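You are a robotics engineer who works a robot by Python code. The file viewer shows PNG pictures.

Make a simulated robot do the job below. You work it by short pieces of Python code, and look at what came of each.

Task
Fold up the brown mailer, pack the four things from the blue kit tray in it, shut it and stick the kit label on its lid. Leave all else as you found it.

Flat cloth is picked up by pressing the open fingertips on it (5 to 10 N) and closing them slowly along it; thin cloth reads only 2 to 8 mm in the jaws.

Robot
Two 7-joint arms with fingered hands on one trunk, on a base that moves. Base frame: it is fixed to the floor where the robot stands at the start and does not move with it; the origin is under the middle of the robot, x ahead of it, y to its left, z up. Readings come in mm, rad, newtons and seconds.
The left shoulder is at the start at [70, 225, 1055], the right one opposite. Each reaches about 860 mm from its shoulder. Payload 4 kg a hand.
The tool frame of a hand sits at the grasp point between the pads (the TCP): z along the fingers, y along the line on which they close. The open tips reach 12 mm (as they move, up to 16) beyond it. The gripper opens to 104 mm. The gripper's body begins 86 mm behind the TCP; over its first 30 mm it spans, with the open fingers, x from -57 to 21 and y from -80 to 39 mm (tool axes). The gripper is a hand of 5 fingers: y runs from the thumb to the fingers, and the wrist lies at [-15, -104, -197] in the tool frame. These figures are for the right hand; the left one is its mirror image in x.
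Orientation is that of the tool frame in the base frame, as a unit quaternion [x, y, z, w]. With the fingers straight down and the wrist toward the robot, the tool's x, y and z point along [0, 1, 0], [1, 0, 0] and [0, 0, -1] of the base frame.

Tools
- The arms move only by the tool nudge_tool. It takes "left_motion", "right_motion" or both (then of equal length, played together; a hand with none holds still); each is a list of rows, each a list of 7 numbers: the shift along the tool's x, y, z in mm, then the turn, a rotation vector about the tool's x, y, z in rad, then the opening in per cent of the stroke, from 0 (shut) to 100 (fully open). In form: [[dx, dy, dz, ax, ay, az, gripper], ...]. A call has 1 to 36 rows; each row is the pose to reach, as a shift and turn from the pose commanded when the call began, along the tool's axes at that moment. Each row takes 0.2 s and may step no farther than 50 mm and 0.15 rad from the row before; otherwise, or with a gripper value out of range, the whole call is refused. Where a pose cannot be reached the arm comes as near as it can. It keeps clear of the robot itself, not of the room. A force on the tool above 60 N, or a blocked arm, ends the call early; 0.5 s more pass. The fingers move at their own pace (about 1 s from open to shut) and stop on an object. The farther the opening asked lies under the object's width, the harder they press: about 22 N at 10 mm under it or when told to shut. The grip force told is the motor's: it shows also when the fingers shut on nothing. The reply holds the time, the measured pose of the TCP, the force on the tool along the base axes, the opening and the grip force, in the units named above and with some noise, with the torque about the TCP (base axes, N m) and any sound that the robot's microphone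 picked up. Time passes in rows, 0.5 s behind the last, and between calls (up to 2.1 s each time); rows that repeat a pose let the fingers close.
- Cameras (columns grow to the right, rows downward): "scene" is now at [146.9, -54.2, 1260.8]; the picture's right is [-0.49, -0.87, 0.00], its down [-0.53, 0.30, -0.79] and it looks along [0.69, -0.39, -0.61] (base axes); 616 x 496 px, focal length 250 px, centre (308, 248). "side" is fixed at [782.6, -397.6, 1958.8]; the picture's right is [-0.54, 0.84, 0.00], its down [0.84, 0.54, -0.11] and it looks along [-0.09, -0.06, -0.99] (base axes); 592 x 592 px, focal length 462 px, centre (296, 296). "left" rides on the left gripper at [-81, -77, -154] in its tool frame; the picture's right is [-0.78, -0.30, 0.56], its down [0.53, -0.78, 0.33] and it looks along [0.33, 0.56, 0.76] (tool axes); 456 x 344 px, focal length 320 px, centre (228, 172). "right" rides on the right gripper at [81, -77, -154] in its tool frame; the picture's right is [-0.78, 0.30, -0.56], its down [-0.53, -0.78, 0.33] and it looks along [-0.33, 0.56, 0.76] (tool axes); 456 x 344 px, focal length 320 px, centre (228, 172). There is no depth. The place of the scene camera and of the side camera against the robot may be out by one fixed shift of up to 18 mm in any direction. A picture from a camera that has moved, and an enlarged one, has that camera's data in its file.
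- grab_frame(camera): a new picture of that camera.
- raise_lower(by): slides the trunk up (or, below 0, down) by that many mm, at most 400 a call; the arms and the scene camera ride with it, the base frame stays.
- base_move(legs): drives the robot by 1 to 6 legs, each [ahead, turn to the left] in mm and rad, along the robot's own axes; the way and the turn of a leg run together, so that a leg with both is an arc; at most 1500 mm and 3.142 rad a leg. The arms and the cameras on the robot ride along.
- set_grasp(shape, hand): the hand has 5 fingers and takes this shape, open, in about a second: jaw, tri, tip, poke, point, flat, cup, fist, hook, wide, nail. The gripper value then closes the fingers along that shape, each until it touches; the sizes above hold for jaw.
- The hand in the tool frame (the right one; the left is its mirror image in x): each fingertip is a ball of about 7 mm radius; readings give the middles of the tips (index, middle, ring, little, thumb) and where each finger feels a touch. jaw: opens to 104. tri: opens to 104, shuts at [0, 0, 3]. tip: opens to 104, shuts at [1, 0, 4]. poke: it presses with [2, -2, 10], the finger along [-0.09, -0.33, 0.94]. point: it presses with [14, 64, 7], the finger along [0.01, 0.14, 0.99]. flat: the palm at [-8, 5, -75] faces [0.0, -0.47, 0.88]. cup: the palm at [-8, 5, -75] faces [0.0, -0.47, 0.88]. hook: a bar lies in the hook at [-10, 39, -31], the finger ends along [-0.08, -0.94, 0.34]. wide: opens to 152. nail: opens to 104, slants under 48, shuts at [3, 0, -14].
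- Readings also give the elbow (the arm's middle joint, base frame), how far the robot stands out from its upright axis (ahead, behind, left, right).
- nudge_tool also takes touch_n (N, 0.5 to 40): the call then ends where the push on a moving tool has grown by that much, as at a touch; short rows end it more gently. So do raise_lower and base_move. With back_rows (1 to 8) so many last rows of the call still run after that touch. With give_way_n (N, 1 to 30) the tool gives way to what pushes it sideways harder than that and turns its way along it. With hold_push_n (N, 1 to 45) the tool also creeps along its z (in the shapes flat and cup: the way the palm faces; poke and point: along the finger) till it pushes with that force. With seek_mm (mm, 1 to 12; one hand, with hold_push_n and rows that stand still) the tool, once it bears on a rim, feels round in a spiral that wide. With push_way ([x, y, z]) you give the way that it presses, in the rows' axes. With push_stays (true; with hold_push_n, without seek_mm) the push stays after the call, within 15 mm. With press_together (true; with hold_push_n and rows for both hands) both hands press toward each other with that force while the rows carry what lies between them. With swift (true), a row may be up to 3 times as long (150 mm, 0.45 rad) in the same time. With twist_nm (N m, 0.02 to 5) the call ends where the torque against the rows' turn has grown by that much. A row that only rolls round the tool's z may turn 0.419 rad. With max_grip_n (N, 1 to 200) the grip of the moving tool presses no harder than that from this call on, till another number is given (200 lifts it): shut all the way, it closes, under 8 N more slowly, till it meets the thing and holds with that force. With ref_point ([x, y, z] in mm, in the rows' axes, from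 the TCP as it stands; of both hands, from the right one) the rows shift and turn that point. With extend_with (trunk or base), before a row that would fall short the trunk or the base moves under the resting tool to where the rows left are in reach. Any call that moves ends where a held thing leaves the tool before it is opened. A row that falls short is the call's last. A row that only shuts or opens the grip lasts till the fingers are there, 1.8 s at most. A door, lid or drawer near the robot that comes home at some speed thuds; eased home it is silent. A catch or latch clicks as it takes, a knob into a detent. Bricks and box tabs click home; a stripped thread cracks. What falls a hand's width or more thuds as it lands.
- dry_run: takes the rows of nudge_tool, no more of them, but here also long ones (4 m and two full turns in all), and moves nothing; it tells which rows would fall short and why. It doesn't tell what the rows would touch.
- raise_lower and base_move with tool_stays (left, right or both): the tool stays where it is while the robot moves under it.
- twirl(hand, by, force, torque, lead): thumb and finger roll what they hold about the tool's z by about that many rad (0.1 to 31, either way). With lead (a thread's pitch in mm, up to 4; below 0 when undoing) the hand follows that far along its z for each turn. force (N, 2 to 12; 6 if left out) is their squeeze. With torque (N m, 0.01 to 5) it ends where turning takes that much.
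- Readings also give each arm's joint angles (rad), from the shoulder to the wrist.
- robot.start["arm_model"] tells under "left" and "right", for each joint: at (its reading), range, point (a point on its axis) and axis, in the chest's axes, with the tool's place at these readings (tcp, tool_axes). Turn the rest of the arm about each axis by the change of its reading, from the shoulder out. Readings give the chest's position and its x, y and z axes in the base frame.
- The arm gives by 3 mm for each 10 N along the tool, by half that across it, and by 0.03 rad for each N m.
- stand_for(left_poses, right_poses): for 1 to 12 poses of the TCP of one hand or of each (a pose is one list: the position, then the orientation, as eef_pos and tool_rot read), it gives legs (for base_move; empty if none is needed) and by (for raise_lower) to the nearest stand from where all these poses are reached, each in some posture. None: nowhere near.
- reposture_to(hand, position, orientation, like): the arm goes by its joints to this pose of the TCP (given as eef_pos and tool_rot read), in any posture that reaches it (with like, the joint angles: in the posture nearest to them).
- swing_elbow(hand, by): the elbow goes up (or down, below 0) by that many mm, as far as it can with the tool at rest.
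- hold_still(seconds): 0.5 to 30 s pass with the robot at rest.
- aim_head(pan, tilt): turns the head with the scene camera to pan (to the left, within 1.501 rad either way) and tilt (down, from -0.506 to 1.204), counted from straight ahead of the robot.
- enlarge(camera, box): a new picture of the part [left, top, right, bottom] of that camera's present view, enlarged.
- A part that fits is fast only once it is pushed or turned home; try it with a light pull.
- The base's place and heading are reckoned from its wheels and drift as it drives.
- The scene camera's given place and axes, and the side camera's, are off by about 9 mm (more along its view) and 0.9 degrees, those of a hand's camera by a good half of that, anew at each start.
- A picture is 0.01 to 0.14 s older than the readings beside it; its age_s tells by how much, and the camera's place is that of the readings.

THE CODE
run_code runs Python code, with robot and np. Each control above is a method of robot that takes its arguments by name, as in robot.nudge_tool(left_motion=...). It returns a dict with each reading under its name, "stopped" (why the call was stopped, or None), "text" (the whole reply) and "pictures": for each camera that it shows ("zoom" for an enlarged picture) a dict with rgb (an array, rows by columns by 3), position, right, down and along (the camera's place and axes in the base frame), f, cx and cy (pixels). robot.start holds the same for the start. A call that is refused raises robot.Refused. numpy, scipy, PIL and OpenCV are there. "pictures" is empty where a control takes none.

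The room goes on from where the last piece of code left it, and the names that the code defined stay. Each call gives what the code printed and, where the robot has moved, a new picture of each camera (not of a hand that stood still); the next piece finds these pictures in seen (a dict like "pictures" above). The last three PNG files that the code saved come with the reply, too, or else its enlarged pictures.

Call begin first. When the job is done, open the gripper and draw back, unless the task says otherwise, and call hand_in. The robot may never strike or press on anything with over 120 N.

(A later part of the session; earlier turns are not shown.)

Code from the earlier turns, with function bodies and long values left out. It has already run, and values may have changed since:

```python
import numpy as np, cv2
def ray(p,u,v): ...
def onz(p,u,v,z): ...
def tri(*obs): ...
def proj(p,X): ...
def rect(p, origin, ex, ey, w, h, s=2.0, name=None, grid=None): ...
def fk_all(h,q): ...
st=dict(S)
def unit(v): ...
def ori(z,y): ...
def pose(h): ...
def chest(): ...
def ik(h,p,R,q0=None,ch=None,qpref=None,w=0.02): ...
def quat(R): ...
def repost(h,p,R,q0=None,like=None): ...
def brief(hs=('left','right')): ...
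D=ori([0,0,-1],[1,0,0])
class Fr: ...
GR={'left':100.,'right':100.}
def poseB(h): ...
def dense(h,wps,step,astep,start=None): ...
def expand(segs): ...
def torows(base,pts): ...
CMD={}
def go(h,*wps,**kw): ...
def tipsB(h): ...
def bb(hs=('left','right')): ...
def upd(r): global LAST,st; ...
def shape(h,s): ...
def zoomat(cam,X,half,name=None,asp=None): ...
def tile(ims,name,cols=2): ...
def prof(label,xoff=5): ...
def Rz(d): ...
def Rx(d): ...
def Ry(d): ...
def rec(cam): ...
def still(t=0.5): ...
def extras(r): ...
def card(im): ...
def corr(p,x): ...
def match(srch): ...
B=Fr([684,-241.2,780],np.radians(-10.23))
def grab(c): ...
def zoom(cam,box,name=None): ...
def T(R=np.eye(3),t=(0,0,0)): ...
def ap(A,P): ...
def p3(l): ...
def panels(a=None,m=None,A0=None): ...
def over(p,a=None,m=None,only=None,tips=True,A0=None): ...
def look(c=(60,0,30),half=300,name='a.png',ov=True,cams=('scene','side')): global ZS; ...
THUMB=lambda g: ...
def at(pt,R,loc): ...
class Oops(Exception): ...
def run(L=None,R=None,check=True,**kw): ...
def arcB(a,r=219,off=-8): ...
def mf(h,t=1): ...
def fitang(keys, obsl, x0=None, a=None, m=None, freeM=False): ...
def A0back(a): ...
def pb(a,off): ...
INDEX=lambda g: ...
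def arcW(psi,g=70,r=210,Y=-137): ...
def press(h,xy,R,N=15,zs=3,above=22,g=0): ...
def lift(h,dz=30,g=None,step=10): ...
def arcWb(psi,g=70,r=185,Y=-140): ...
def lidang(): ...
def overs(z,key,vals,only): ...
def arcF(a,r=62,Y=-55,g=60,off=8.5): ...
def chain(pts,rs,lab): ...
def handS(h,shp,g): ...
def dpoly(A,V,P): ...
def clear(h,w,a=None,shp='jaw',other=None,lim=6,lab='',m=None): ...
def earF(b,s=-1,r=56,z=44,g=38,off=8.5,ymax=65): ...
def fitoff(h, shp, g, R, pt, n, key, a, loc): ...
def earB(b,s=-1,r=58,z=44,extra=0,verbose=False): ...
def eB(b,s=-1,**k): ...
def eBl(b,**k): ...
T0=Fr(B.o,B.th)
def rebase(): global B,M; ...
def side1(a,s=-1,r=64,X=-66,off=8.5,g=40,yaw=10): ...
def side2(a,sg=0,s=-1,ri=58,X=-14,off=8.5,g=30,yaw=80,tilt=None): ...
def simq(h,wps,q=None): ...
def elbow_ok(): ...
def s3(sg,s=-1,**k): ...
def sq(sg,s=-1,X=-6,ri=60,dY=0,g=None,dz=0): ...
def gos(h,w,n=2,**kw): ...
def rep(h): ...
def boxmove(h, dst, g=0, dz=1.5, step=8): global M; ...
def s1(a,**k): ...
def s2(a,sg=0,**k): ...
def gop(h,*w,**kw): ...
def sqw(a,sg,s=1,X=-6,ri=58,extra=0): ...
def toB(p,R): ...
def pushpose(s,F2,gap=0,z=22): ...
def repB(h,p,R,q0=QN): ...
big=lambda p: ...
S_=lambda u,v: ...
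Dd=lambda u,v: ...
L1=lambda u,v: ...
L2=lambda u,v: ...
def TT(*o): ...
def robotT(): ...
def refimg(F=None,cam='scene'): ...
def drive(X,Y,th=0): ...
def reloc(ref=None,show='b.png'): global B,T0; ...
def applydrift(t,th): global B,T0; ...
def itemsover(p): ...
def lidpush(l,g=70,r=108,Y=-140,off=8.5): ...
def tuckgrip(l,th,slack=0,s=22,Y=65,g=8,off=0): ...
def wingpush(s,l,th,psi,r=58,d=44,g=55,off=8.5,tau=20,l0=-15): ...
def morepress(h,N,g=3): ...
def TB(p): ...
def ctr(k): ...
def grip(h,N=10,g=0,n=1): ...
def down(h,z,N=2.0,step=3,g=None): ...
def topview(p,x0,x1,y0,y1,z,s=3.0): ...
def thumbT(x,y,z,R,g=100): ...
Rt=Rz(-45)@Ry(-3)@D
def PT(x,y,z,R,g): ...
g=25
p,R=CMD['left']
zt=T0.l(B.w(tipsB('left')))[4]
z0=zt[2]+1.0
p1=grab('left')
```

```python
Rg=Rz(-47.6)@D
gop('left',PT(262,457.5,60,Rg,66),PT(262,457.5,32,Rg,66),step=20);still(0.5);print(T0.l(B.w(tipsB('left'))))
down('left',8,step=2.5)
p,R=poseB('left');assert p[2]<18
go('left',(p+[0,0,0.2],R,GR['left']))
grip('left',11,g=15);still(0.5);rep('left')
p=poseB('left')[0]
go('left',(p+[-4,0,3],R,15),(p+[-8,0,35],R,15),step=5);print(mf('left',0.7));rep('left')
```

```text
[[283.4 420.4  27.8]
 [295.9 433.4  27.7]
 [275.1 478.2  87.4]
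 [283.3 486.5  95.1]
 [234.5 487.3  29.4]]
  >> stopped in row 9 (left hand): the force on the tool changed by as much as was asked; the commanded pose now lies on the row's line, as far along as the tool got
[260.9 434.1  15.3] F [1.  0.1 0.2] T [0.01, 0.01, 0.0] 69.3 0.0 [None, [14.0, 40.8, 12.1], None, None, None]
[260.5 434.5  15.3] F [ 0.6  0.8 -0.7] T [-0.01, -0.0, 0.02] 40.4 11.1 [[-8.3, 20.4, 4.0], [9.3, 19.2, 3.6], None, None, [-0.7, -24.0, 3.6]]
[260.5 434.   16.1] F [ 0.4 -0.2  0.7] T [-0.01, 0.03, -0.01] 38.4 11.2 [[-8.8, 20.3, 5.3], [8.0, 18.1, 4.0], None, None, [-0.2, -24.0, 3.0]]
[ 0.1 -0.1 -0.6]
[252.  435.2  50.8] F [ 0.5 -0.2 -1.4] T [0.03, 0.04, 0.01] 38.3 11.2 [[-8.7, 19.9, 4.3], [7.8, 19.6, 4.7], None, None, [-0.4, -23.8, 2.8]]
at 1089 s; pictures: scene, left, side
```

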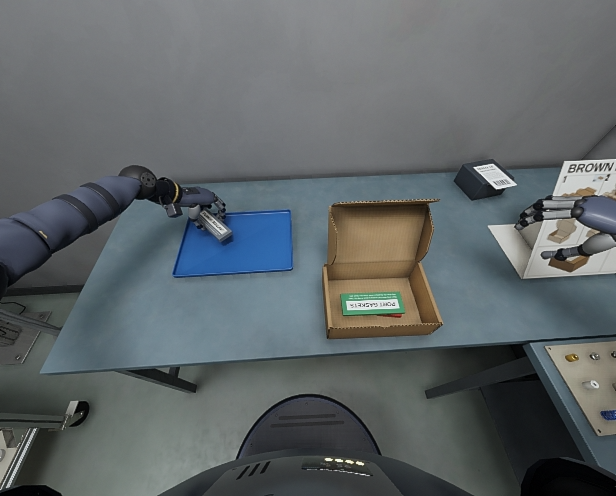

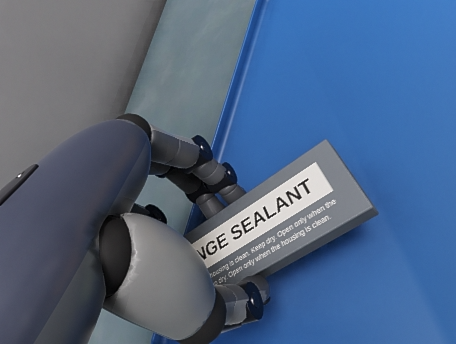

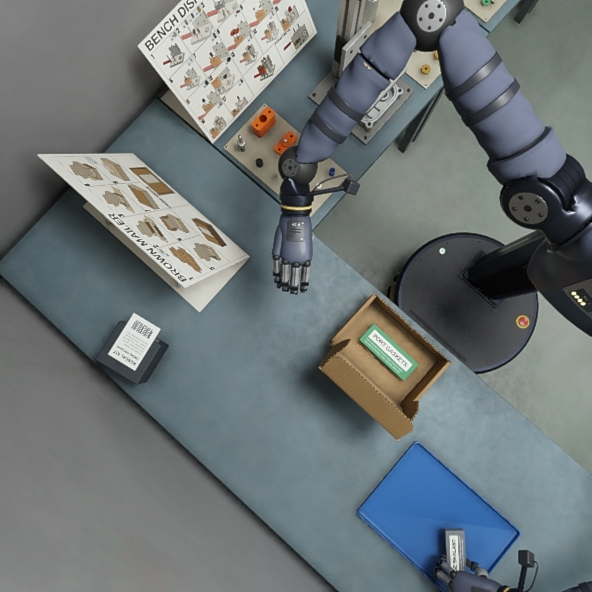

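```python
Rp=Rz(2)@D;g=15
path=[(np.array([190,370,110.]),Rz(-35)@D,g),(np.array([100,300,125.]),Rz(-20)@D,g),(np.array([-40,240,135.]),Rz(-10)@D,g),(np.array([-45,90,135.]),Rz(-4)@D,g),(np.array([-28,5,125.]),Rp,g),(np.array([-4,1,100.]),Rp,g)]
dn=[(np.array([-4,1,75.]),Rp,g),(np.array([-4,1,53.]),Rp,g)]
go('left',*path,*dn,dry=True)
go('left',*path,step=22);rep('left')
go('left',*dn,step=10,cmd=True);rep('left')
down('left',30,N=1.8,step=2.5);print(mf('left',0.5))
```

```text
dry: every row is in reach
[ -4.6   0.9 101. ] F [-0.  -0.4 -1.8] T [0.06, -0.03, -0.01] 37.5 11.4 [[-8.8, 19.5, 4.7], [9.7, 19.2, 3.4], None, None, [0.4, -25.2, 2.7]]
[-3.2 -1.1 53.6] F [ 0.3  0.5 -0.9] T [0.02, 0.0, -0.01] 37.5 11.4 [[-9.5, 19.8, 4.3], [8.9, 18.9, 3.4], None, None, [0.1, -25.6, 2.9]]
  >> stopped in row 10 (left hand): the force on the tool changed by as much as was asked; the commanded pose now lies on the row's line, as far along as the tool got
[-3.2  0.1 37. ] F [ 0.   0.9 -0.4] T [0.0, -0.02, -0.02] 37.3 10.8 [[-8.9, 18.9, 4.3], [8.6, 19.4, 4.1], None, None, [0.4, -26.0, 2.4]]
[-0.1 -0.3 -0.1]
at 1100 s; pictures: scene, left, side
```

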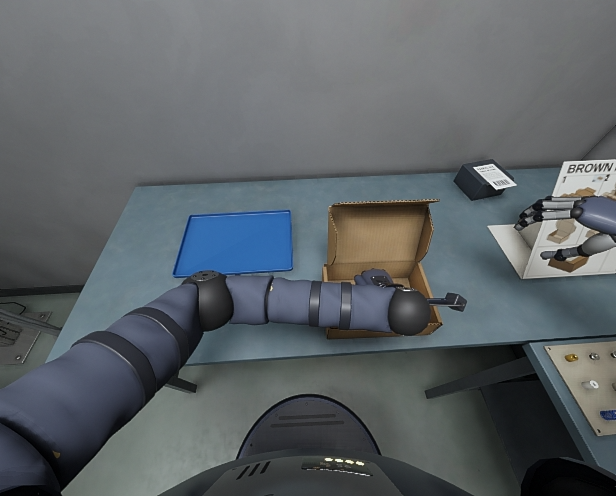

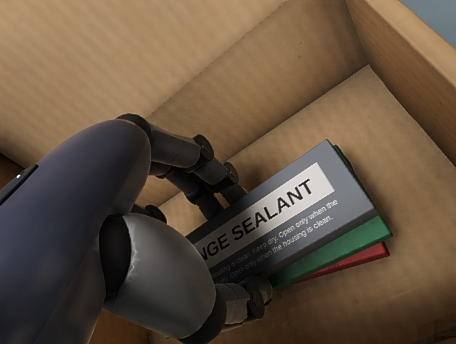

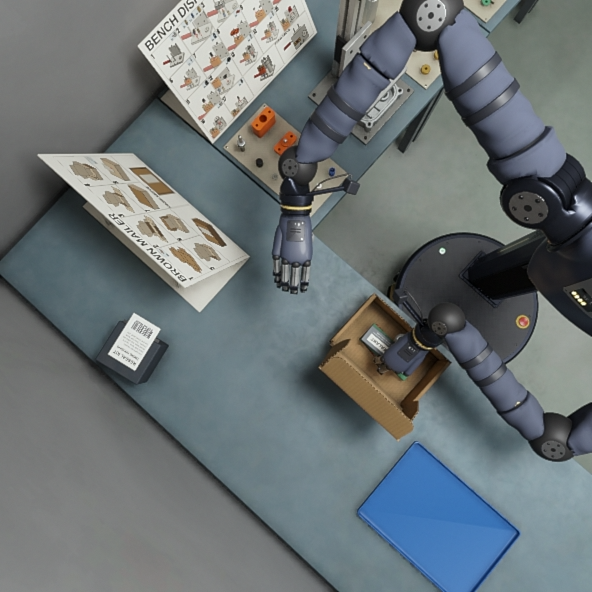

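```python
p,R=poseB('left')
go('left',(p+[0,0,0.3],R,g));p,R=CMD['left']
grip('left',10,g=52)
go('left',(p+[0,0,30],R,52),(p+[0,0,75],R,52),step=12);rep('left')
go('left',(np.array([-45,90,135.]),Rz(-15)@D,52),(np.array([-20,240,150.]),Rz(-20)@D,60),step=30)
look(c=(30,0,80),half=220,name='s15.png',ov=False)
tile([over(z) for z in ZS.values()],'s15b.png')
```

```text
[-3.7  0.8 37.9] F [-1.1  0.1 -0.9] T [0.01, -0.01, 0.01] 54.2 0.0 None
[ -4.4   0.8 112.2] F [-0.3  0.4  0.2] T [-0.05, 0.0, 0.02] 54.3 0.0 None
at 1106 s; pictures: scene, left, side, s15.png, s15b.png
```

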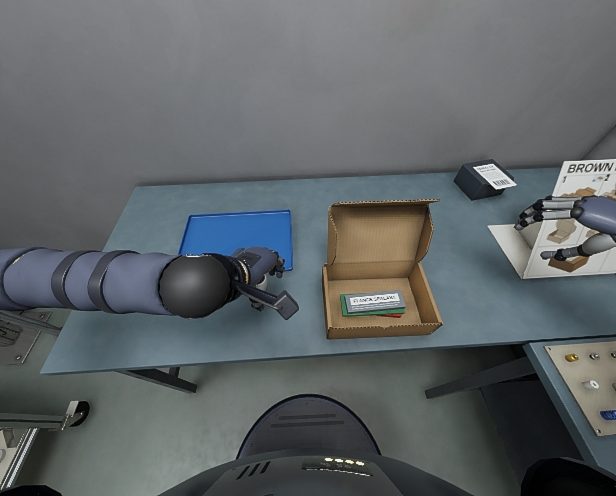

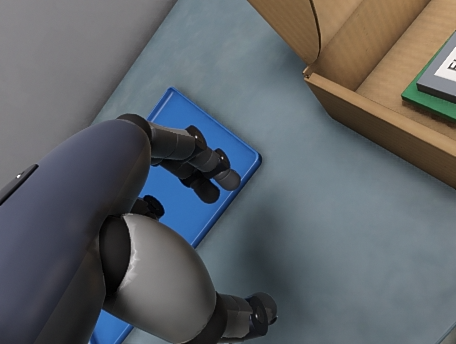

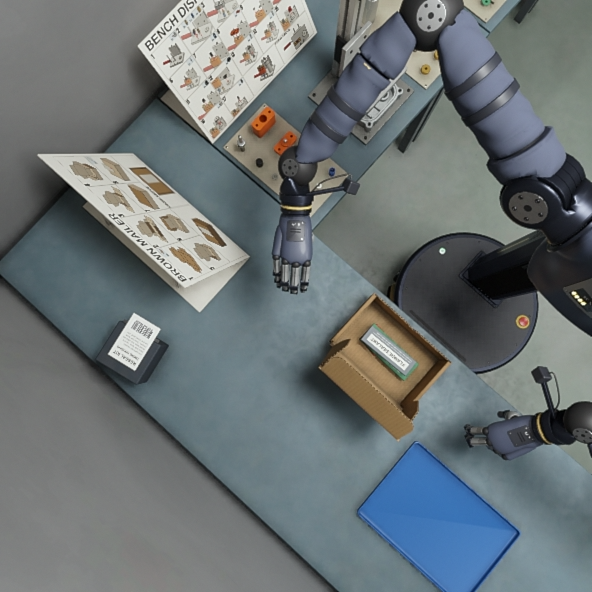

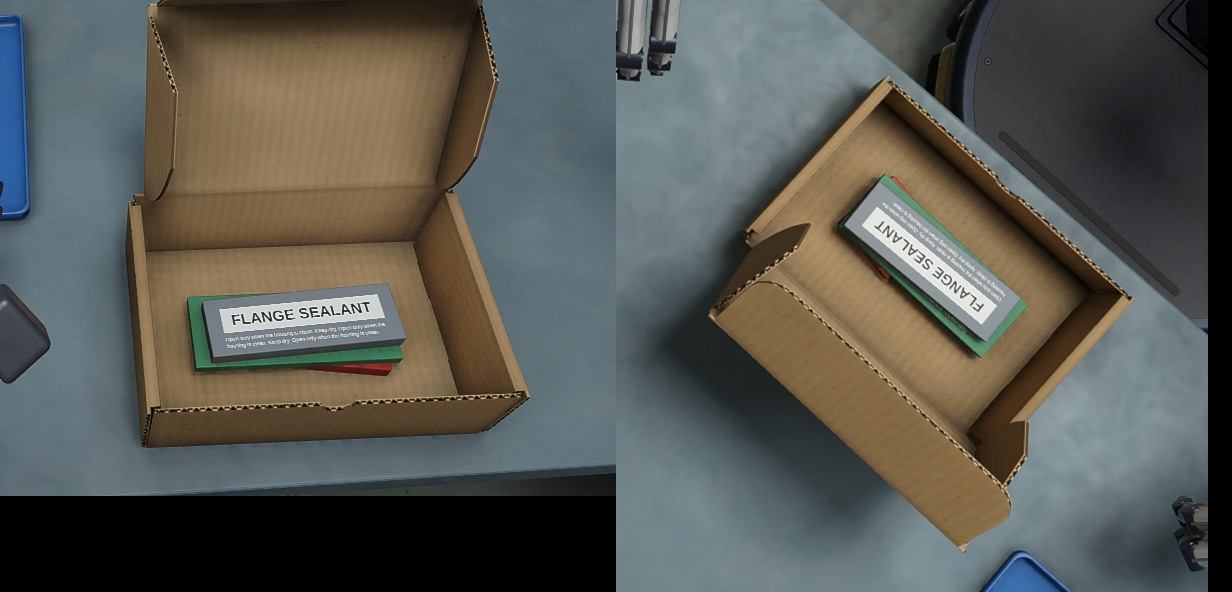

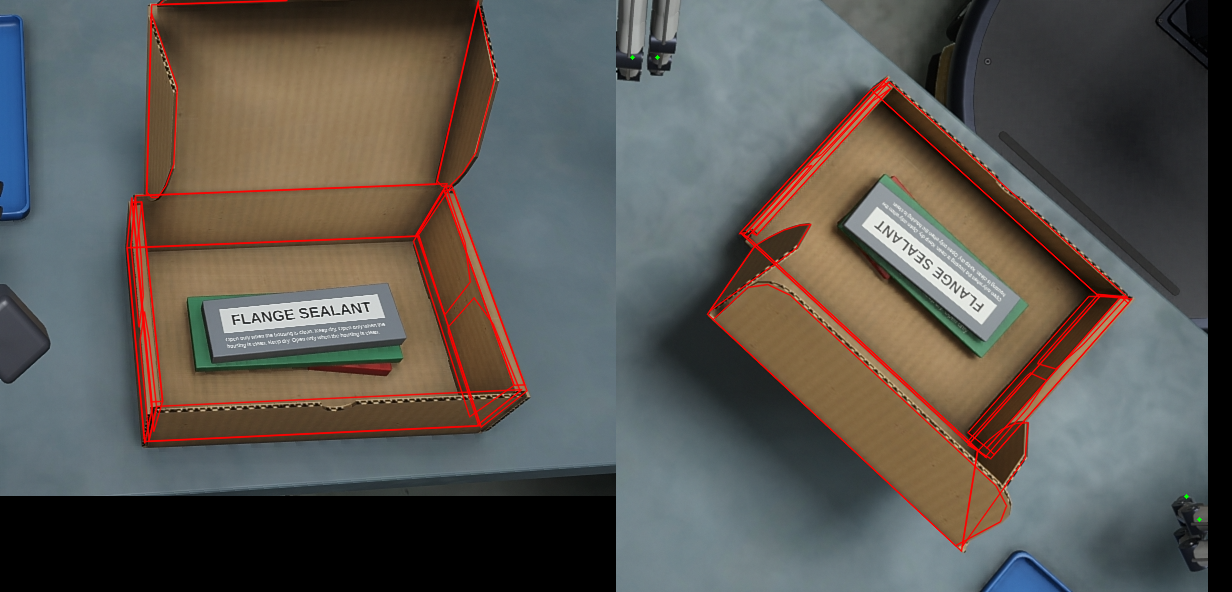

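```python
def lidpull(al,tilt,t=22,Y=0,g=100,off=8.5,bk=90):
    A=panels({'Bk':bk,'lid':180-bk-al})['lid'][0]
    R=Ry(-tilt)@D
    return (at(ap(A,[150-t,Y,-off]),R,[0,7+.52*g,4]),R,g)
def corner(al,th,t=25,s=40,Y=0,off=8.5,offt=8.5,bk=90):
    P=panels({'Bk':bk,'lid':180-bk-al,'tuck':th})
    Fc=ap(P['lid'][0],[150-t,Y,-off]);Tc=ap(P['tuck'][0],[s,Y,-offt])
    d=Fc-Tc;L=np.linalg.norm(d);g=(L-14)/1.05;tilt=np.degrees(np.arctan2(d[2],d[0]))+np.degrees(1.3/L)
    R=Ry(-tilt)@D
    return (at(Fc,R,[0,7+.52*g,4]),R,float(g))
def aa(al,th,bk=90): return {'Bk':bk,'lid':180-bk-al,'tuck':th}
def tl(w): return round(float(np.degrees(np.arctan2(w[1][2,1],w[1][0,1]))),1)
S1=[(115,0),(100,5),(85,12),(70,20),(55,25),(42,22),(34,12)]
S2=[(34,62),(34,80),(34,95),(34,108),(27,108),(20,107)]
for h in('right','left'):
    print(h)
    for al,ti in S1:
        w=lidpull(al,ti);clear(h,w,a=aa(al,62),lim=7,lab=str((al,ti,w[0].round())))
    for al,th in S2:
        w=corner(al,th);clear(h,w,a=aa(al,th),lim=7,lab=str((al,th,w[0].round(),tl(w),round(w[2]))))
cp,cR=chest()
for dx,dy,dz in((-130,-60,0),(-130,0,0),(-130,-60,50)):
  ch=(cp+B.R@[dx,dy,dz],cR);print('shift',dx,dy,dz)
  for h,s in(('right',-1),('left',1)):
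    q=np.array([0.5,0.6,-1.0,1.9,0.2,-1.2,1.1])
    for w in (lidpull(115,0),lidpull(55,25),corner(34,62),corner(34,108),corner(20,107),lidpull(0,20)):
        q,e,er,pts=ik(h,B.w(w[0]),B.R@w[1],q0=q,ch=ch,qpref=q,w=0.02);print('  ',h,np.round(q,2).tolist(),round(e,1),'elb',B.l(pts[3]).round())
    R=Rz(-s*75)@Ry(-25)@D
    q,e,er,pts=ik(h,B.w([95,0,45]),B.R@R,q0=np.array([0.8,0.6,-1.2,1.2,0.5,-.5,0.8]),ch=ch);print('   backstop',h,np.round(q,2).tolist(),round(e,1),'elb',B.l(pts[3]).round())
```

```text
right
(115, 0, array([ 81.,   0., 194.])) index-lid -8; little-lid -7; middle-lid -6; ring-lid -4; index-tuck -8; little-tuck -7; middle-tuck -5; palm-tuck -4; ring-tuck -6
(100, 5, array([ 49.,   0., 201.])) index-lid -8; little-lid -4; middle-lid -2; ring-lid -2; index-tuck -8; little-tuck -3; middle-tuck -1; ring-tuck -2
(85, 12, array([ 17.,   0., 197.])) index-lid -8; little-lid -2; middle-lid -0; ring-lid -0; index-tuck -7; little-tuck 0; middle-tuck 2; ring-tuck 2
(70, 20, array([-15.,   0., 184.])) index-lid -6; little-lid -0; middle-lid -0; ring-lid 0; index-tuck -5; little-tuck 3; middle-tuck 5; ring-tuck 5
(55, 25, array([-44.,   0., 166.])) index-lid -2; little-lid 3; middle-lid -0; ring-lid 1; index-tuck -1; little-tuck 6
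(42, 22, array([-68.,   0., 151.])) index-lid 0; middle-lid -0; ring-lid 2; index-tuck 5
(34, 12, array([-82.,   0., 148.])) index-lid 1; middle-lid -0; ring-lid 3
(34, 62, array([-53.,   0., 155.]), 5.0, 49) index-lid 0; middle-lid 0; ring-lid 3; thumb-tuck -0
(34, 80, array([-51.,   0., 150.]), 16.2, 45) index-lid 0; middle-lid 0; ring-lid 3; thumb-tuck -0
(34, 95, array([-48.,   0., 145.]), 25.9, 41) index-lid 0; middle-lid 0; ring-lid 2; thumb-tuck -0
(34, 108, array([-45.,   0., 143.]), 34.5, 37) index-lid 0; little-lid 6; middle-lid 0; ring-lid 2; thumb-tuck -0
(27, 108, array([-52.,   0., 127.]), 41.5, 37) index-lid 0; little-lid 6; middle-lid 0; ring-lid 2; thumb-tuck -0
(20, 107, array([-57.,   0., 111.]), 47.9, 38) thumb-F 5; index-lid 0; little-lid 7; middle-lid 0; ring-lid 2; thumb-tuck -0
left
(115, 0, array([ 81.,   0., 194.])) index-lid -8; little-lid -7; middle-lid -6; ring-lid -4; index-tuck -8; little-tuck -7; middle-tuck -5; palm-tuck -4; ring-tuck -6
(100, 5, array([ 49.,   0., 201.])) index-lid -8; little-lid -4; middle-lid -2; ring-lid -2; index-tuck -8; little-tuck -3; middle-tuck -1; ring-tuck -2
(85, 12, array([ 17.,   0., 197.])) index-lid -8; little-lid -2; middle-lid -0; ring-lid -0; index-tuck -7; little-tuck 0; middle-tuck 2; ring-tuck 2
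(70, 20, array([-15.,   0., 184.])) index-lid -6; little-lid -0; middle-lid -0; ring-lid 0; index-tuck -5; little-tuck 3; middle-tuck 5; ring-tuck 5
(55, 25, array([-44.,   0., 166.])) index-lid -2; little-lid 3; middle-lid -0; ring-lid 1; index-tuck -1; little-tuck 6
(42, 22, array([-68.,   0., 151.])) index-lid 0; middle-lid -0; ring-lid 2; index-tuck 5
(34, 12, array([-82.,   0., 148.])) index-lid 1; middle-lid -0; ring-lid 3
(34, 62, array([-53.,   0., 155.]), 5.0, 49) index-lid 0; middle-lid 0; ring-lid 3; thumb-tuck -0
(34, 80, array([-51.,   0., 150.]), 16.2, 45) index-lid 0; middle-lid 0; ring-lid 3; thumb-tuck -0
(34, 95, array([-48.,   0., 145.]), 25.9, 41) index-lid 0; middle-lid 0; ring-lid 2; thumb-tuck -0
(34, 108, array([-45.,   0., 143.]), 34.5, 37) index-lid 0; little-lid 6; middle-lid 0; ring-lid 2; thumb-tuck -0
(27, 108, array([-52.,   0., 127.]), 41.5, 37) index-lid 0; little-lid 6; middle-lid 0; ring-lid 2; thumb-tuck -0
(20, 107, array([-57.,   0., 111.]), 47.9, 38) thumb-F 5; index-lid 0; little-lid 7; middle-lid 0; ring-lid 2; thumb-tuck -0
shift -130 -60 0
   right [1.41, 0.6, -1.46, 1.7, 0.85, -1.32, 1.16] 0.0 elb [-183. -281.  384.]
   right [0.19, 0.33, -0.6, 2.33, -0.28, -1.43, 0.67] 0.0 elb [-386. -209.  122.]
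   right [1.24, 0.75, -1.53, 2.24, 0.54, -1.51, 1.5] 0.0 elb [-221. -322.  347.]
   right [0.08, 0.43, -0.7, 2.29, -0.53, -1.19, 0.88] 0.0 elb [-422. -239.  126.]
   right [-0.07, 0.49, -0.77, 2.16, -1.03, -0.94, 1.28] 0.0 elb [-469. -254.  130.]
   right [-0.09, 0.4, -0.66, 2.3, -0.44, -1.25, 0.8] 0.0 elb [-475. -228.  119.]
   backstop right [0.73, 0.37, -0.54, 0.96, 1.67, -1.16, -1.39] 0.0 elb [-242. -222.  209.]
   left [1.48, -0.05, -1.56, 1.21, 0.85, -1.37, 1.33] 0.0 elb [-138.  304.  398.]
   left [0.55, -0.12, -1.13, 1.82, -0.52, -1.66, 1.01] 0.0 elb [-287.  282.  156.]
   left [1.47, -0.0, -1.74, 1.74, 0.72, -1.58, 1.81] 0.0 elb [-137.  320.  391.]
   left [0.42, -0.08, -1.17, 1.78, -0.78, -1.48, 1.08] 0.0 elb [-324.  293.  133.]
   left [0.27, -0.04, -1.22, 1.67, -1.16, -1.29, 1.3] 0.0 elb [-371.  305.  114.]
   left [0.24, -0.1, -1.14, 1.79, -0.71, -1.52, 1.04] 0.0 elb [-379.  287.  114.]
   backstop left [0.9, 0.03, -0.94, 0.79, 1.7, -0.78, -1.22] 0.0 elb [-199.  333.  233.]
shift -130 0 0
   right [1.35, 0.75, -1.39, 1.74, 0.87, -1.28, 1.05] 0.0 elb [-213. -261.  376.]
   right [0.28, 0.71, -0.65, 2.38, -0.08, -1.36, 0.94] 0.0 elb [-377. -259.  186.]
   right [1.1, 0.95, -1.36, 2.28, 0.54, -1.42, 1.34] 0.0 elb [-276. -309.  337.]
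   right [0.05, 0.66, -0.61, 2.33, -0.4, -1.11, 1.0] 0.0 elb [-433. -246.  163.]
   right [-0.13, 0.67, -0.66, 2.2, -0.98, -0.88, 1.4] 0.0 elb [-482. -246.  161.]
   right [-0.1, 0.66, -0.6, 2.34, -0.3, -1.18, 0.95] 0.0 elb [-472. -245.  161.]
   backstop right [0.97, 0.62, -1.19, 0.88, -0.78, 1.0, 1.52] 0.0 elb [-228. -226.  276.]
   left [1.46, -0.25, -1.54, 0.96, 0.84, -1.35, 1.28] 0.0 elb [-152.  298.  396.]
   left [0.75, -0.22, -1.29, 1.61, -0.39, -1.72, 1.21] 0.0 elb [-246.  308.  199.]
   left [1.41, -0.17, -1.69, 1.53, 0.7, -1.6, 1.75] 0.0 elb [-148.  323.  376.]
   left [0.55, -0.22, -1.28, 1.58, -0.73, -1.55, 1.21] 0.0 elb [-294.  309.  160.]
   left [0.37, -0.2, -1.31, 1.47, -1.13, -1.37, 1.38] 0.0 elb [-346.  315.  132.]
   left [0.38, -0.23, -1.26, 1.59, -0.65, -1.58, 1.18] 0.0 elb [-342.  306.  136.]
   backstop left [0.97, -0.14, -1.01, 0.57, 1.78, -0.71, -1.29] 0.0 elb [-191.  338.  255.]
shift -130 -60 50
   right [1.25, 0.59, -1.4, 1.67, 0.72, -1.29, 1.14] 0.0 elb [-191. -277.  391.]
   right [0.13, 0.4, -0.66, 2.24, -0.35, -1.28, 0.8] 0.0 elb [-408. -229.  174.]
   right [0.95, 0.73, -1.37, 2.17, 0.35, -1.5, 1.39] 0.0 elb [-249. -316.  332.]
   right [0.05, 0.48, -0.76, 2.17, -0.63, -1.08, 1.05] 0.0 elb [-432. -252.  181.]
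   right [-0.07, 0.49, -0.82, 2.01, -1.17, -0.91, 1.48] 0.0 elb [-470. -255.  181.]
   right [-0.08, 0.47, -0.74, 2.16, -0.51, -1.14, 0.98] 0.0 elb [-473. -248.  178.]
   backstop right [0.73, 0.29, -0.49, 0.76, 1.65, -1.16, -1.56] 0.0 elb [-238. -198.  253.]
   left [1.34, -0.06, -1.52, 1.18, 0.71, -1.34, 1.31] 0.0 elb [-145.  300.  405.]
   left [0.49, -0.08, -1.16, 1.74, -0.57, -1.55, 1.09] 0.0 elb [-305.  295.  193.]
   left [1.23, 0.01, -1.67, 1.69, 0.5, -1.61, 1.7] 0.0 elb [-154.  324.  367.]
   left [0.38, -0.05, -1.2, 1.68, -0.82, -1.4, 1.2] 0.0 elb [-337.  303.  176.]
   left [0.25, -0.04, -1.24, 1.53, -1.23, -1.25, 1.46] 0.0 elb [-378.  308.  161.]
   left [0.23, -0.06, -1.18, 1.68, -0.72, -1.42, 1.16] 0.0 elb [-382.  300.  161.]
   backstop left [0.88, -0.08, -0.85, 0.52, 1.76, -0.8, -1.49] 0.0 elb [-203.  299.  281.]
at 1106 s; pictures: none, as the robot has not moved
```

```python
shape('left','jaw')
go('left',(np.array([-20,290,170.]),Rz(-25)@D,60),step=30)
r=upd(robot.base_move(legs=[[-130,-0.17]]));extras(r);CMD.clear();print(robotT());bb()
r=upd(robot.aim_head(pan=-0.05,tilt=0.85))
look(c=(30,0,80),half=240,name='t1.png',ov=True)
```

```text
(array([-533.1,  207.2]), np.float64(-9.45923563444294))
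left pB [-134.   232.5  169.3] FB [-0.8 -0.4  0.3] open 63.6 g 0.0 q [1.22, 0.95, -1.48, 2.5, 0.71, -1.33, 1.16] elb [604.4, 425.9, 1136.8]
right pB [-188.6 -325.5  229.5] FB [-1.1  0.  -0.6] open 57.9 g 0.1 q [0.35, 1.97, -0.94, 1.84, 0.25, 0.65, 1.18] elb [54.2, -461.3, 1317.8]
at 1111 s; pictures: scene, right, left, side, t1.png
```

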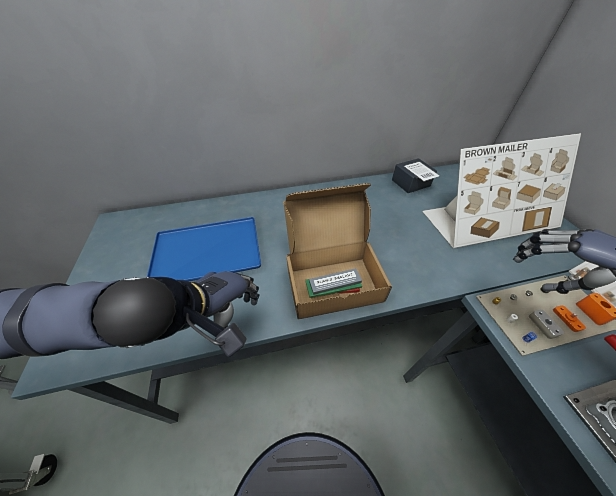

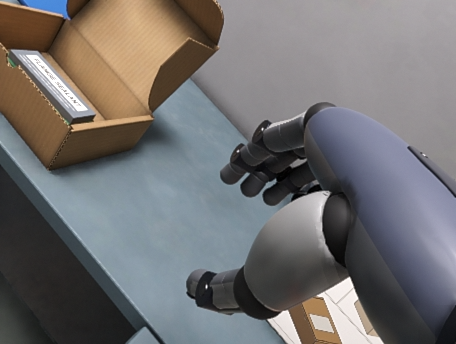

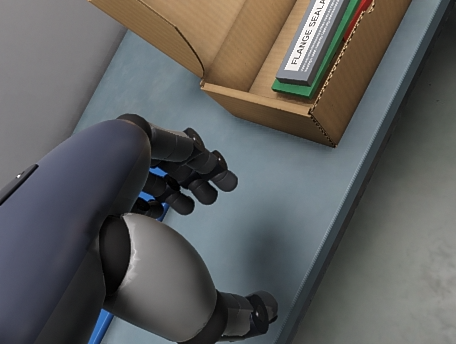

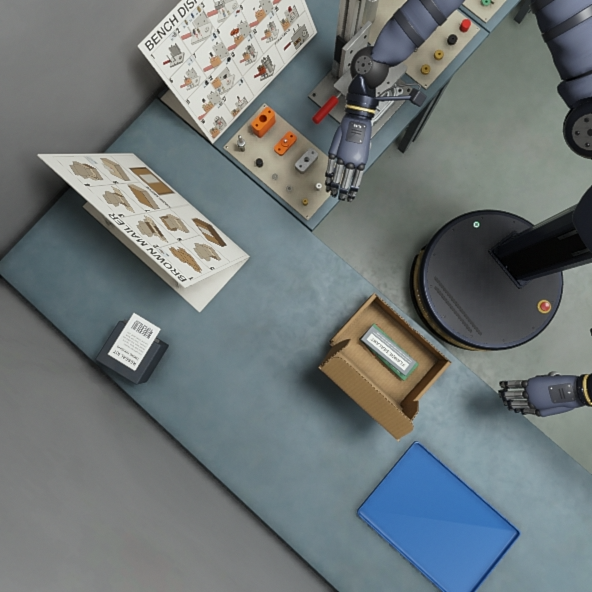

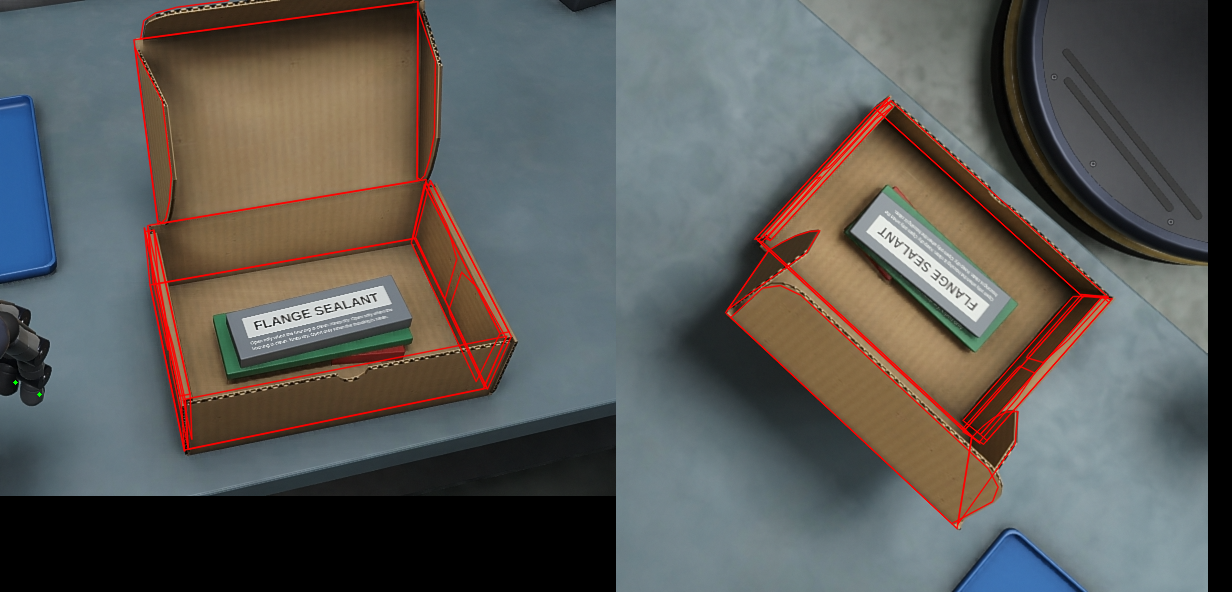

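```python
pl,pr=grab('left'),grab('right')
zl=zoom('left',[150,0,420,200]);zr=zoom('right',[0,0,260,196])
tile([over(zl,only=['F','sL','pL','sR','pR','Bk','lid','wL','wR','tuck'],tips=False),over(zr,only=['F','sL','pL','sR','pR','Bk','lid','wL','wR','tuck'],tips=False),zl['rgb'],zr['rgb']],'t2.png')
S1=[(115,8,8),(100,14,10),(85,20,14),(70,26,18),(55,28,22),(42,22,25),(34,12,25)]
W1=[lidpull(al,ti,t) for al,ti,t in S1]
for (al,ti,t),w in zip(S1,W1): clear('right',w,a=aa(al,62),lim=5,lab=str((al,ti,w[0].round())))
w=lidpull(115,8,2,off=24)
app=[(np.array([-80,-270,250.]),Rz(30)@Ry(-15)@D,100),(w[0]+[-10,-200,15],Rz(15)@w[1],100),(w[0]+[0,-150,3],w[1],100),w]
for w in app: clear('right',w,lim=12,lab=str(w[0].round()))
go('right',*app,*W1,*[corner(*a) for a in S2],dry=True)
```

```text
(115, 8, array([ 87.,   0., 198.])) index-lid -6; little-lid -1; middle-lid -2; ring-lid -3; index-tuck -8; little-tuck -3; middle-tuck -1; palm-tuck 2; ring-tuck -3
(100, 14, array([ 52.,   0., 203.])) index-lid -6; little-lid -1; middle-lid -1; ring-lid -2; index-tuck -8; little-tuck -3; middle-tuck 0; ring-tuck -2
(85, 20, array([ 18.,   0., 197.])) index-lid -7; little-lid -3; middle-lid 0; ring-lid -1; index-tuck -6; little-tuck -3; middle-tuck 1; ring-tuck 1
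(70, 26, array([-14.,   0., 182.])) index-lid -6; little-lid -2; middle-lid -0; ring-lid -0; index-tuck -7; little-tuck -1; middle-tuck 3; ring-tuck 3
(55, 28, array([-42.,   0., 163.])) index-lid -3; little-lid 2; middle-lid -0; ring-lid 0; index-tuck -2; little-tuck 5
(42, 22, array([-65.,   0., 149.])) index-lid 0; middle-lid 0; ring-lid 2
(34, 12, array([-79.,   0., 146.])) index-lid 1; middle-lid 0; ring-lid 3
[ -80. -270.  250.] 
[  93. -200.  212.] 
[ 103. -150.  200.] 
[103.   0. 197.] index-lid 5; little-lid 10; ring-lid 12; index-tuck 5; little-tuck 9; palm-tuck 4
  dry: right hand would fall short: row 12, 13, 14, 15, 16, 17, 18, 19, 20, 21, 22, 23, 24, 25, 26, 27, 28, 29, 30, 31, 32, 33, 34, 35, 36 (row 12: joint 5, 7 at its end (1 is at the shoulder); short by 5.0 mm and 0.035 rad; another posture of the arm reaches the last pose; with extend_with the robot looks for a place from which the rows are in reach)
at 1111 s; pictures: scene, side, t2.png
```

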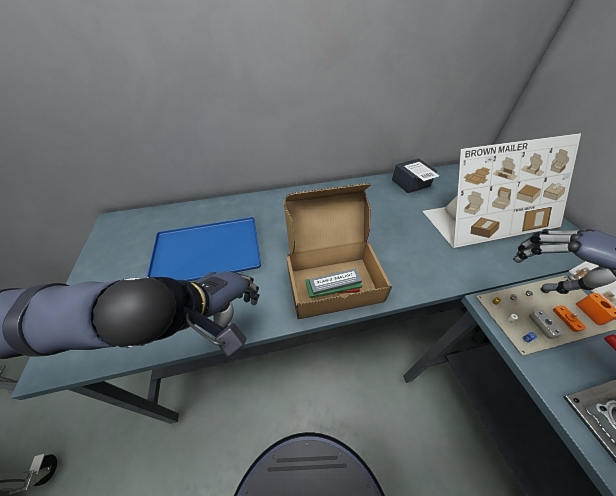

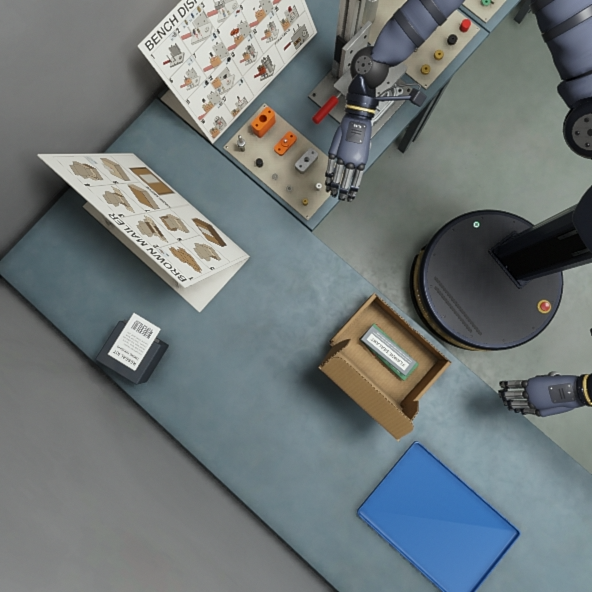

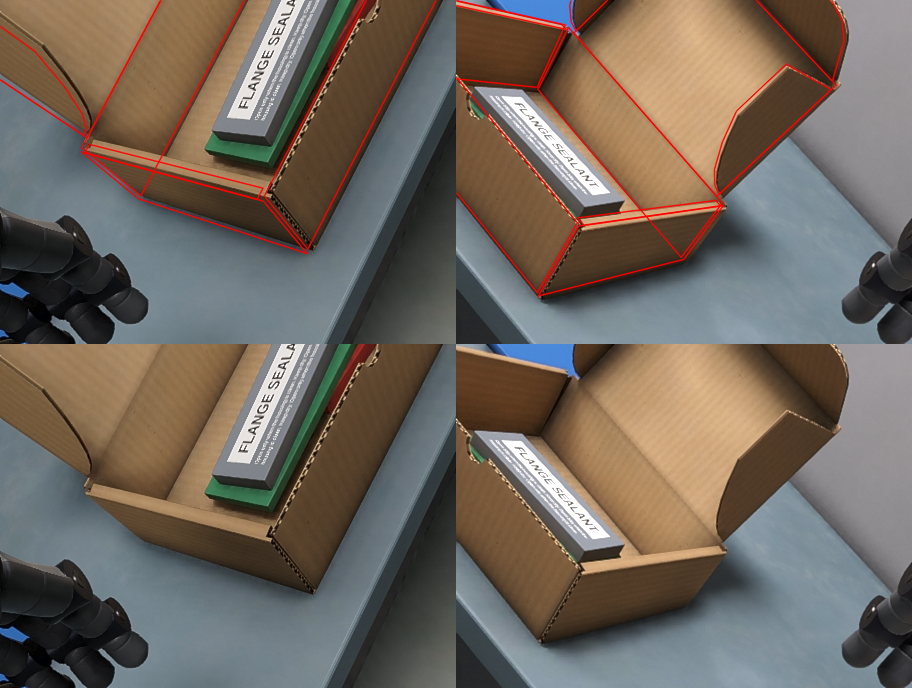

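```python
M=[-2,-3,0];rebase()
def simjoint(h,q1,n=9):
    q0=np.array(st[h+'_joint angles']);cp,cR=chest()
    for s in np.linspace(0,1,n):
        q=q0+(q1-q0)*s;t,Rq,pts,_=fk_all(h,q)
        f=lambda x:B.l(cR@x+cp).round().astype(int).tolist()
        print('  tcp',f(t),'wr',f(pts[5]),'elb',f(pts[3]),'cam',f(t+Rq@np.array([88 if h=='right' else -88,-86,-168])))
Rr=Rz(15)@Ry(-12)@D;pr_=np.array([-60,-230,260.])
q1,e,er,pts=ik('right',B.w(pr_),B.R@Rr,q0=np.array([0.8,1.2,-1.2,2.0,0.8,-1.0,0.8]),qpref=np.array([0.8,1.2,-1.2,2.0,0.8,-1.0,0.8]));print(q1.round(2),e)
simjoint('right',q1)
print('press pins',B.l([192,-623,964]),'column',B.l([112,-701,1100]))
```

```text
box in table frame [-0.8 19.8  0. ] 0.0
[ 0.9  1.4 -0.8  2.   1.4 -0.8  0.1] 0.0019898928747611984
  tcp [-187, -322, 229] wr [-333, -425, 363] elb [-579, -347, 537] cam [-360, -321, 345]
  tcp [-140, -333, 244] wr [-315, -411, 360] elb [-578, -355, 515] cam [-325, -305, 336]
  tcp [-104, -343, 256] wr [-295, -396, 360] elb [-574, -361, 493] cam [-290, -290, 335]
  tcp [-78, -348, 263] wr [-276, -379, 364] elb [-567, -367, 471] cam [-258, -275, 338]
  tcp [-61, -345, 264] wr [-256, -361, 371] elb [-556, -371, 452] cam [-231, -259, 346]
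  tcp [-50, -331, 261] wr [-238, -343, 382] elb [-543, -374, 433] cam [-211, -240, 357]
  tcp [-46, -306, 258] wr [-221, -323, 395] elb [-527, -375, 417] cam [-198, -220, 370]
  tcp [-49, -271, 257] wr [-207, -303, 412] elb [-509, -375, 404] cam [-194, -198, 387]
  tcp [-60, -230, 260] wr [-194, -282, 431] elb [-488, -374, 393] cam [-198, -176, 406]
press pins [-417.8 -486.3  184. ] column [-483.4 -576.7  320. ]
at 1111 s; pictures: none, as the robot has not moved
```

```python
repB('right',pr_,Rr,q0=q1)
W1=[lidpull(al,ti,t) for al,ti,t in S1]
w=lidpull(115,8,0,off=24)
app=[(w[0]+[-20,-200,15],Rz(10)@w[1],100),(w[0]+[0,-150,3],w[1],100),w]
for w in app: clear('right',w,lim=12,lab=str(w[0].round()))
go('right',*app,*W1,*[corner(*a) for a in S2],lidpull(10,25,25),lidpull(0,18,25),dry=True)
```

```text
right pB [ -60.  -229.4  261. ] FB [ 0.4  0.2 -0.3] open 57.9 g 0.1 q [0.86, 1.37, -0.75, 1.98, 1.38, -0.88, 0.14] elb [144.8, -503.4, 1165.6]
[  84. -200.  214.] 
[ 104. -150.  202.] 
[104.   0. 199.] index-lid 7; little-lid 11; index-tuck 6; little-tuck 11; palm-tuck 6
  dry: every row is in reach
at 1115 s; pictures: scene, right, side
```

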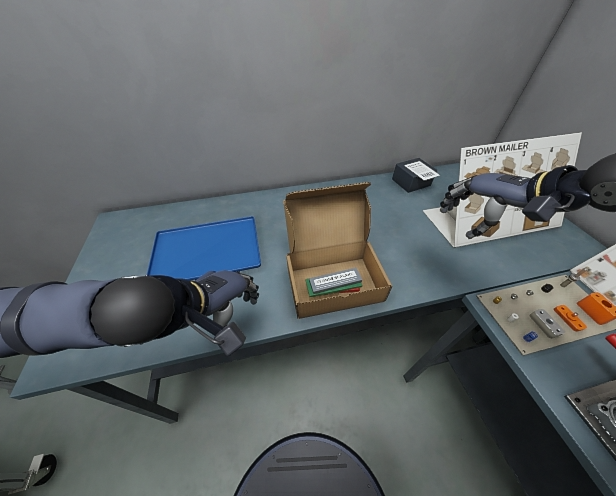

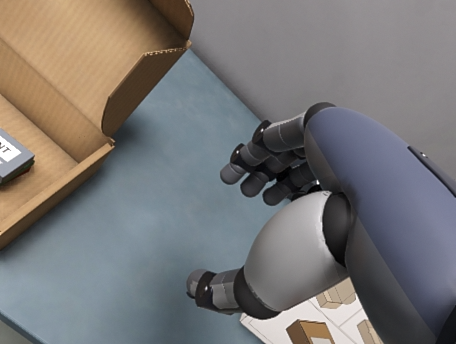

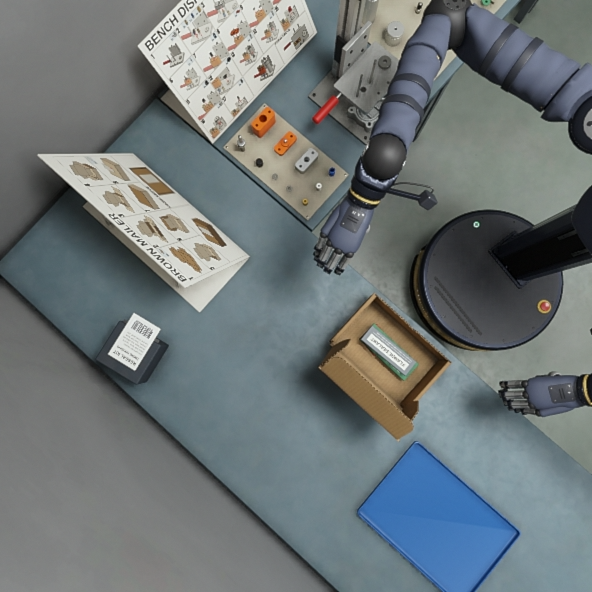

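```python
w=lidpull(115,8,0,off=24)
app=[(w[0]+[-40,-170,110],Rz(10)@w[1],100),(w[0]+[-5,0,110],w[1],100),(w[0]+[-3,0,50],w[1],100),w]
for w_ in app: clear('right',w_,lim=12,lab=str(w_[0].round()))
gop('right',*app[:2],step=30);gop('right',*app[2:],step=12);rep('right')
for w in W1[:3]:
    gop('right',w,step=7,astep=0.06,cmd=True);rep('right')
look(c=(30,0,100),half=240,name='t3.png',ov=False)
tile([over(z,a=aa(85,62),only=['F','sL','sR','lid','wL','wR','tuck']) for z in ZS.values()],'t3b.png')
```

```text
[  64. -170.  309.] 
[ 99.   0. 309.] 
[101.   0. 249.] 
[104.   0. 199.] index-lid 7; little-lid 11; index-tuck 6; little-tuck 11; palm-tuck 6
[105.1  -0.7 198.6] F [ 0.   0.5 -0.5] T [-0.01, -0.0, 0.0] 96.4 0.1 None
[ 88.8   0.1 199. ] F [1.2 0.1 1.4] T [0.0, -0.01, 0.0] 96.4 0.1 [[7.3, 46.9, -15.2], None, None, None, None]
[ 53.9  -0.5 204.9] F [ 0.4 -0.5  0.4] T [0.02, -0.04, 0.0] 97.7 0.0 [[7.7, 43.4, -13.0], None, None, None, None]
[ 18.1  -1.4 198.6] F [0.9 0.5 0.2] T [0.02, -0.01, 0.0] 99.0 0.1 [[6.5, 46.3, -13.9], None, None, None, None]
at 1125 s; pictures: scene, right, side, t3.png, t3b.png
```

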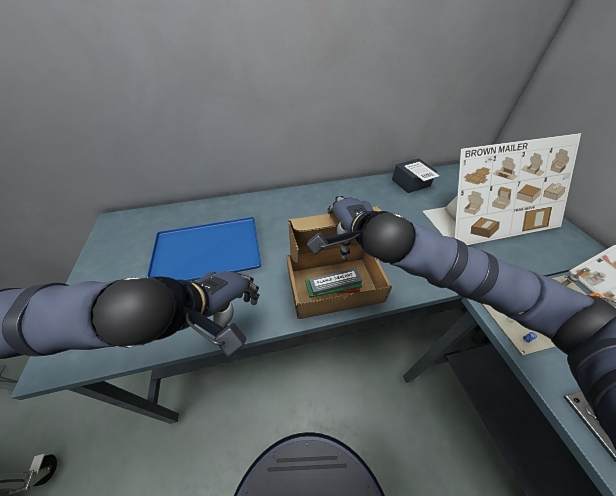

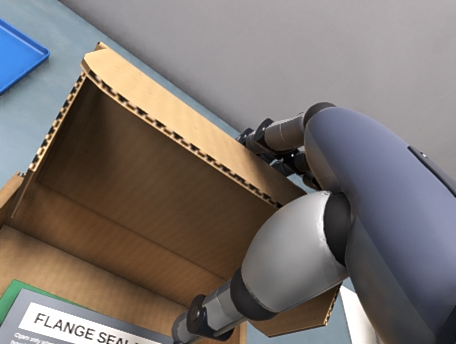

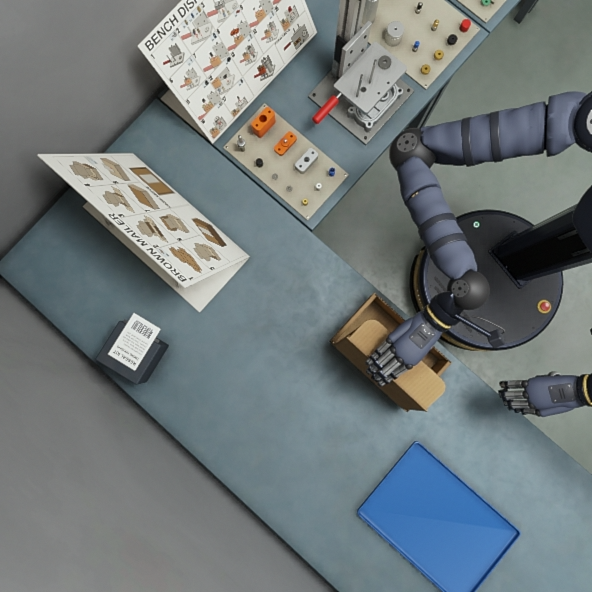

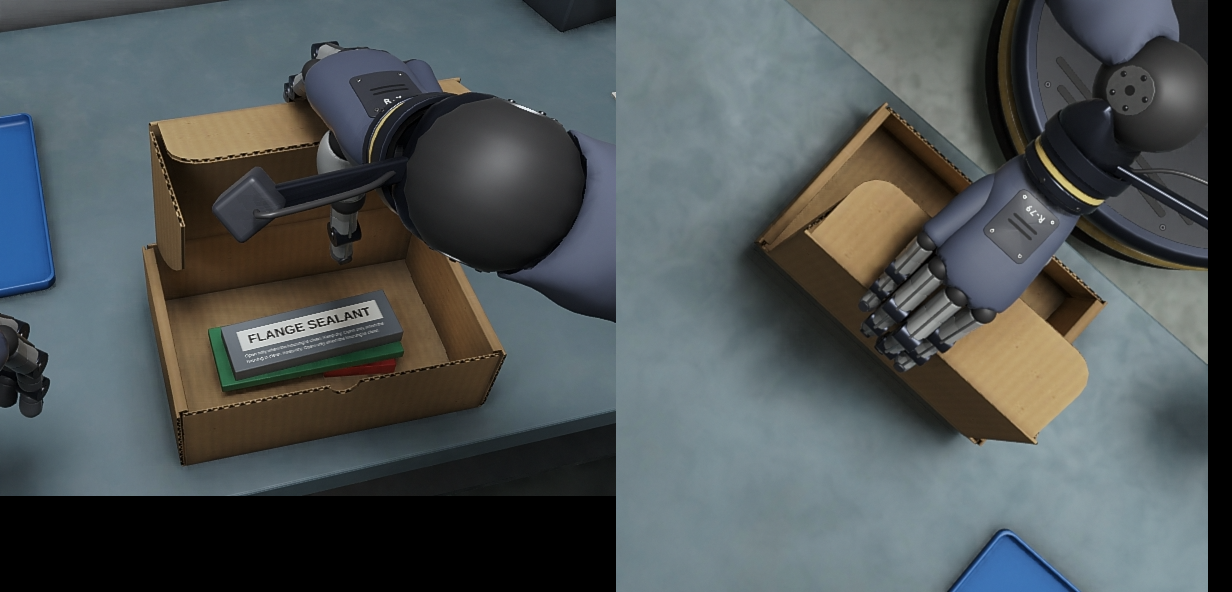

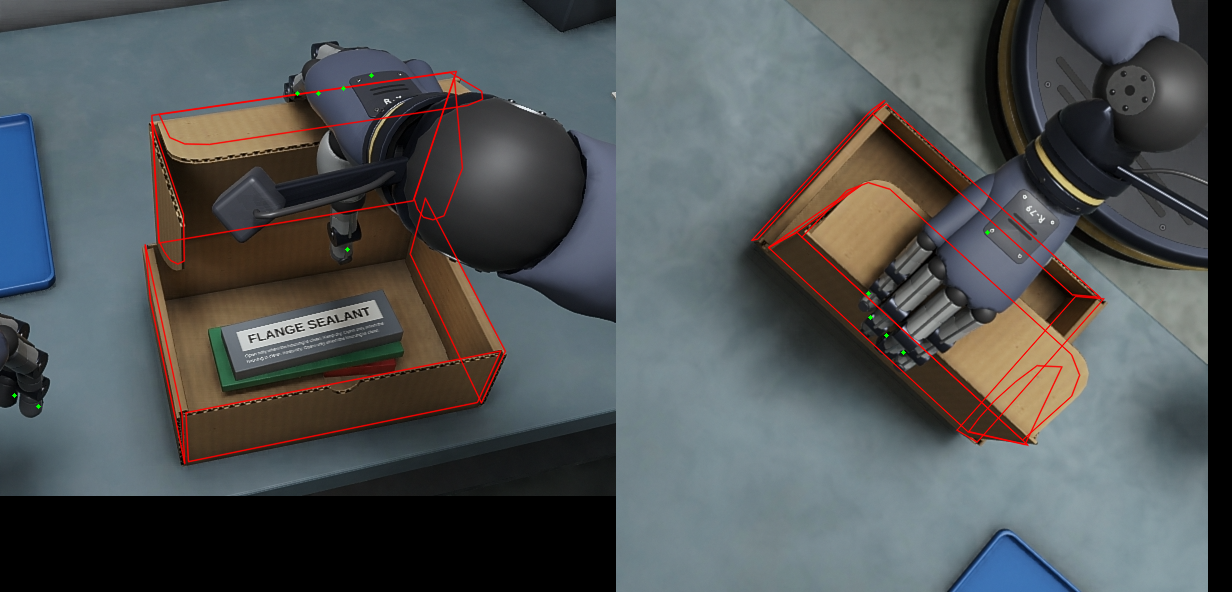

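```python
for w in W1[3:5]:
    gop('right',w,step=6,astep=0.06,cmd=True);rep('right')
look(c=(10,0,90),half=220,name='t4.png',ov=False)
tile([over(z,a=aa(54,68),only=['F','sL','sR','lid','wL','wR','tuck']) for z in ZS.values()],'t4b.png')
```

```text
[-12.2  -0.2 183.4] F [0.5 0.2 0.6] T [-0.02, 0.01, 0.03] 96.6 0.1 [[5.9, 44.9, -15.8], None, None, None, None]
[-40.6  -0.7 163.8] F [ 1.1 -0.2  2. ] T [0.0, -0.01, -0.02] 96.6 0.0 [[6.9, 40.8, -18.8], None, None, None, None]
at 1130 s; pictures: scene, right, side, t4.png, t4b.png
```

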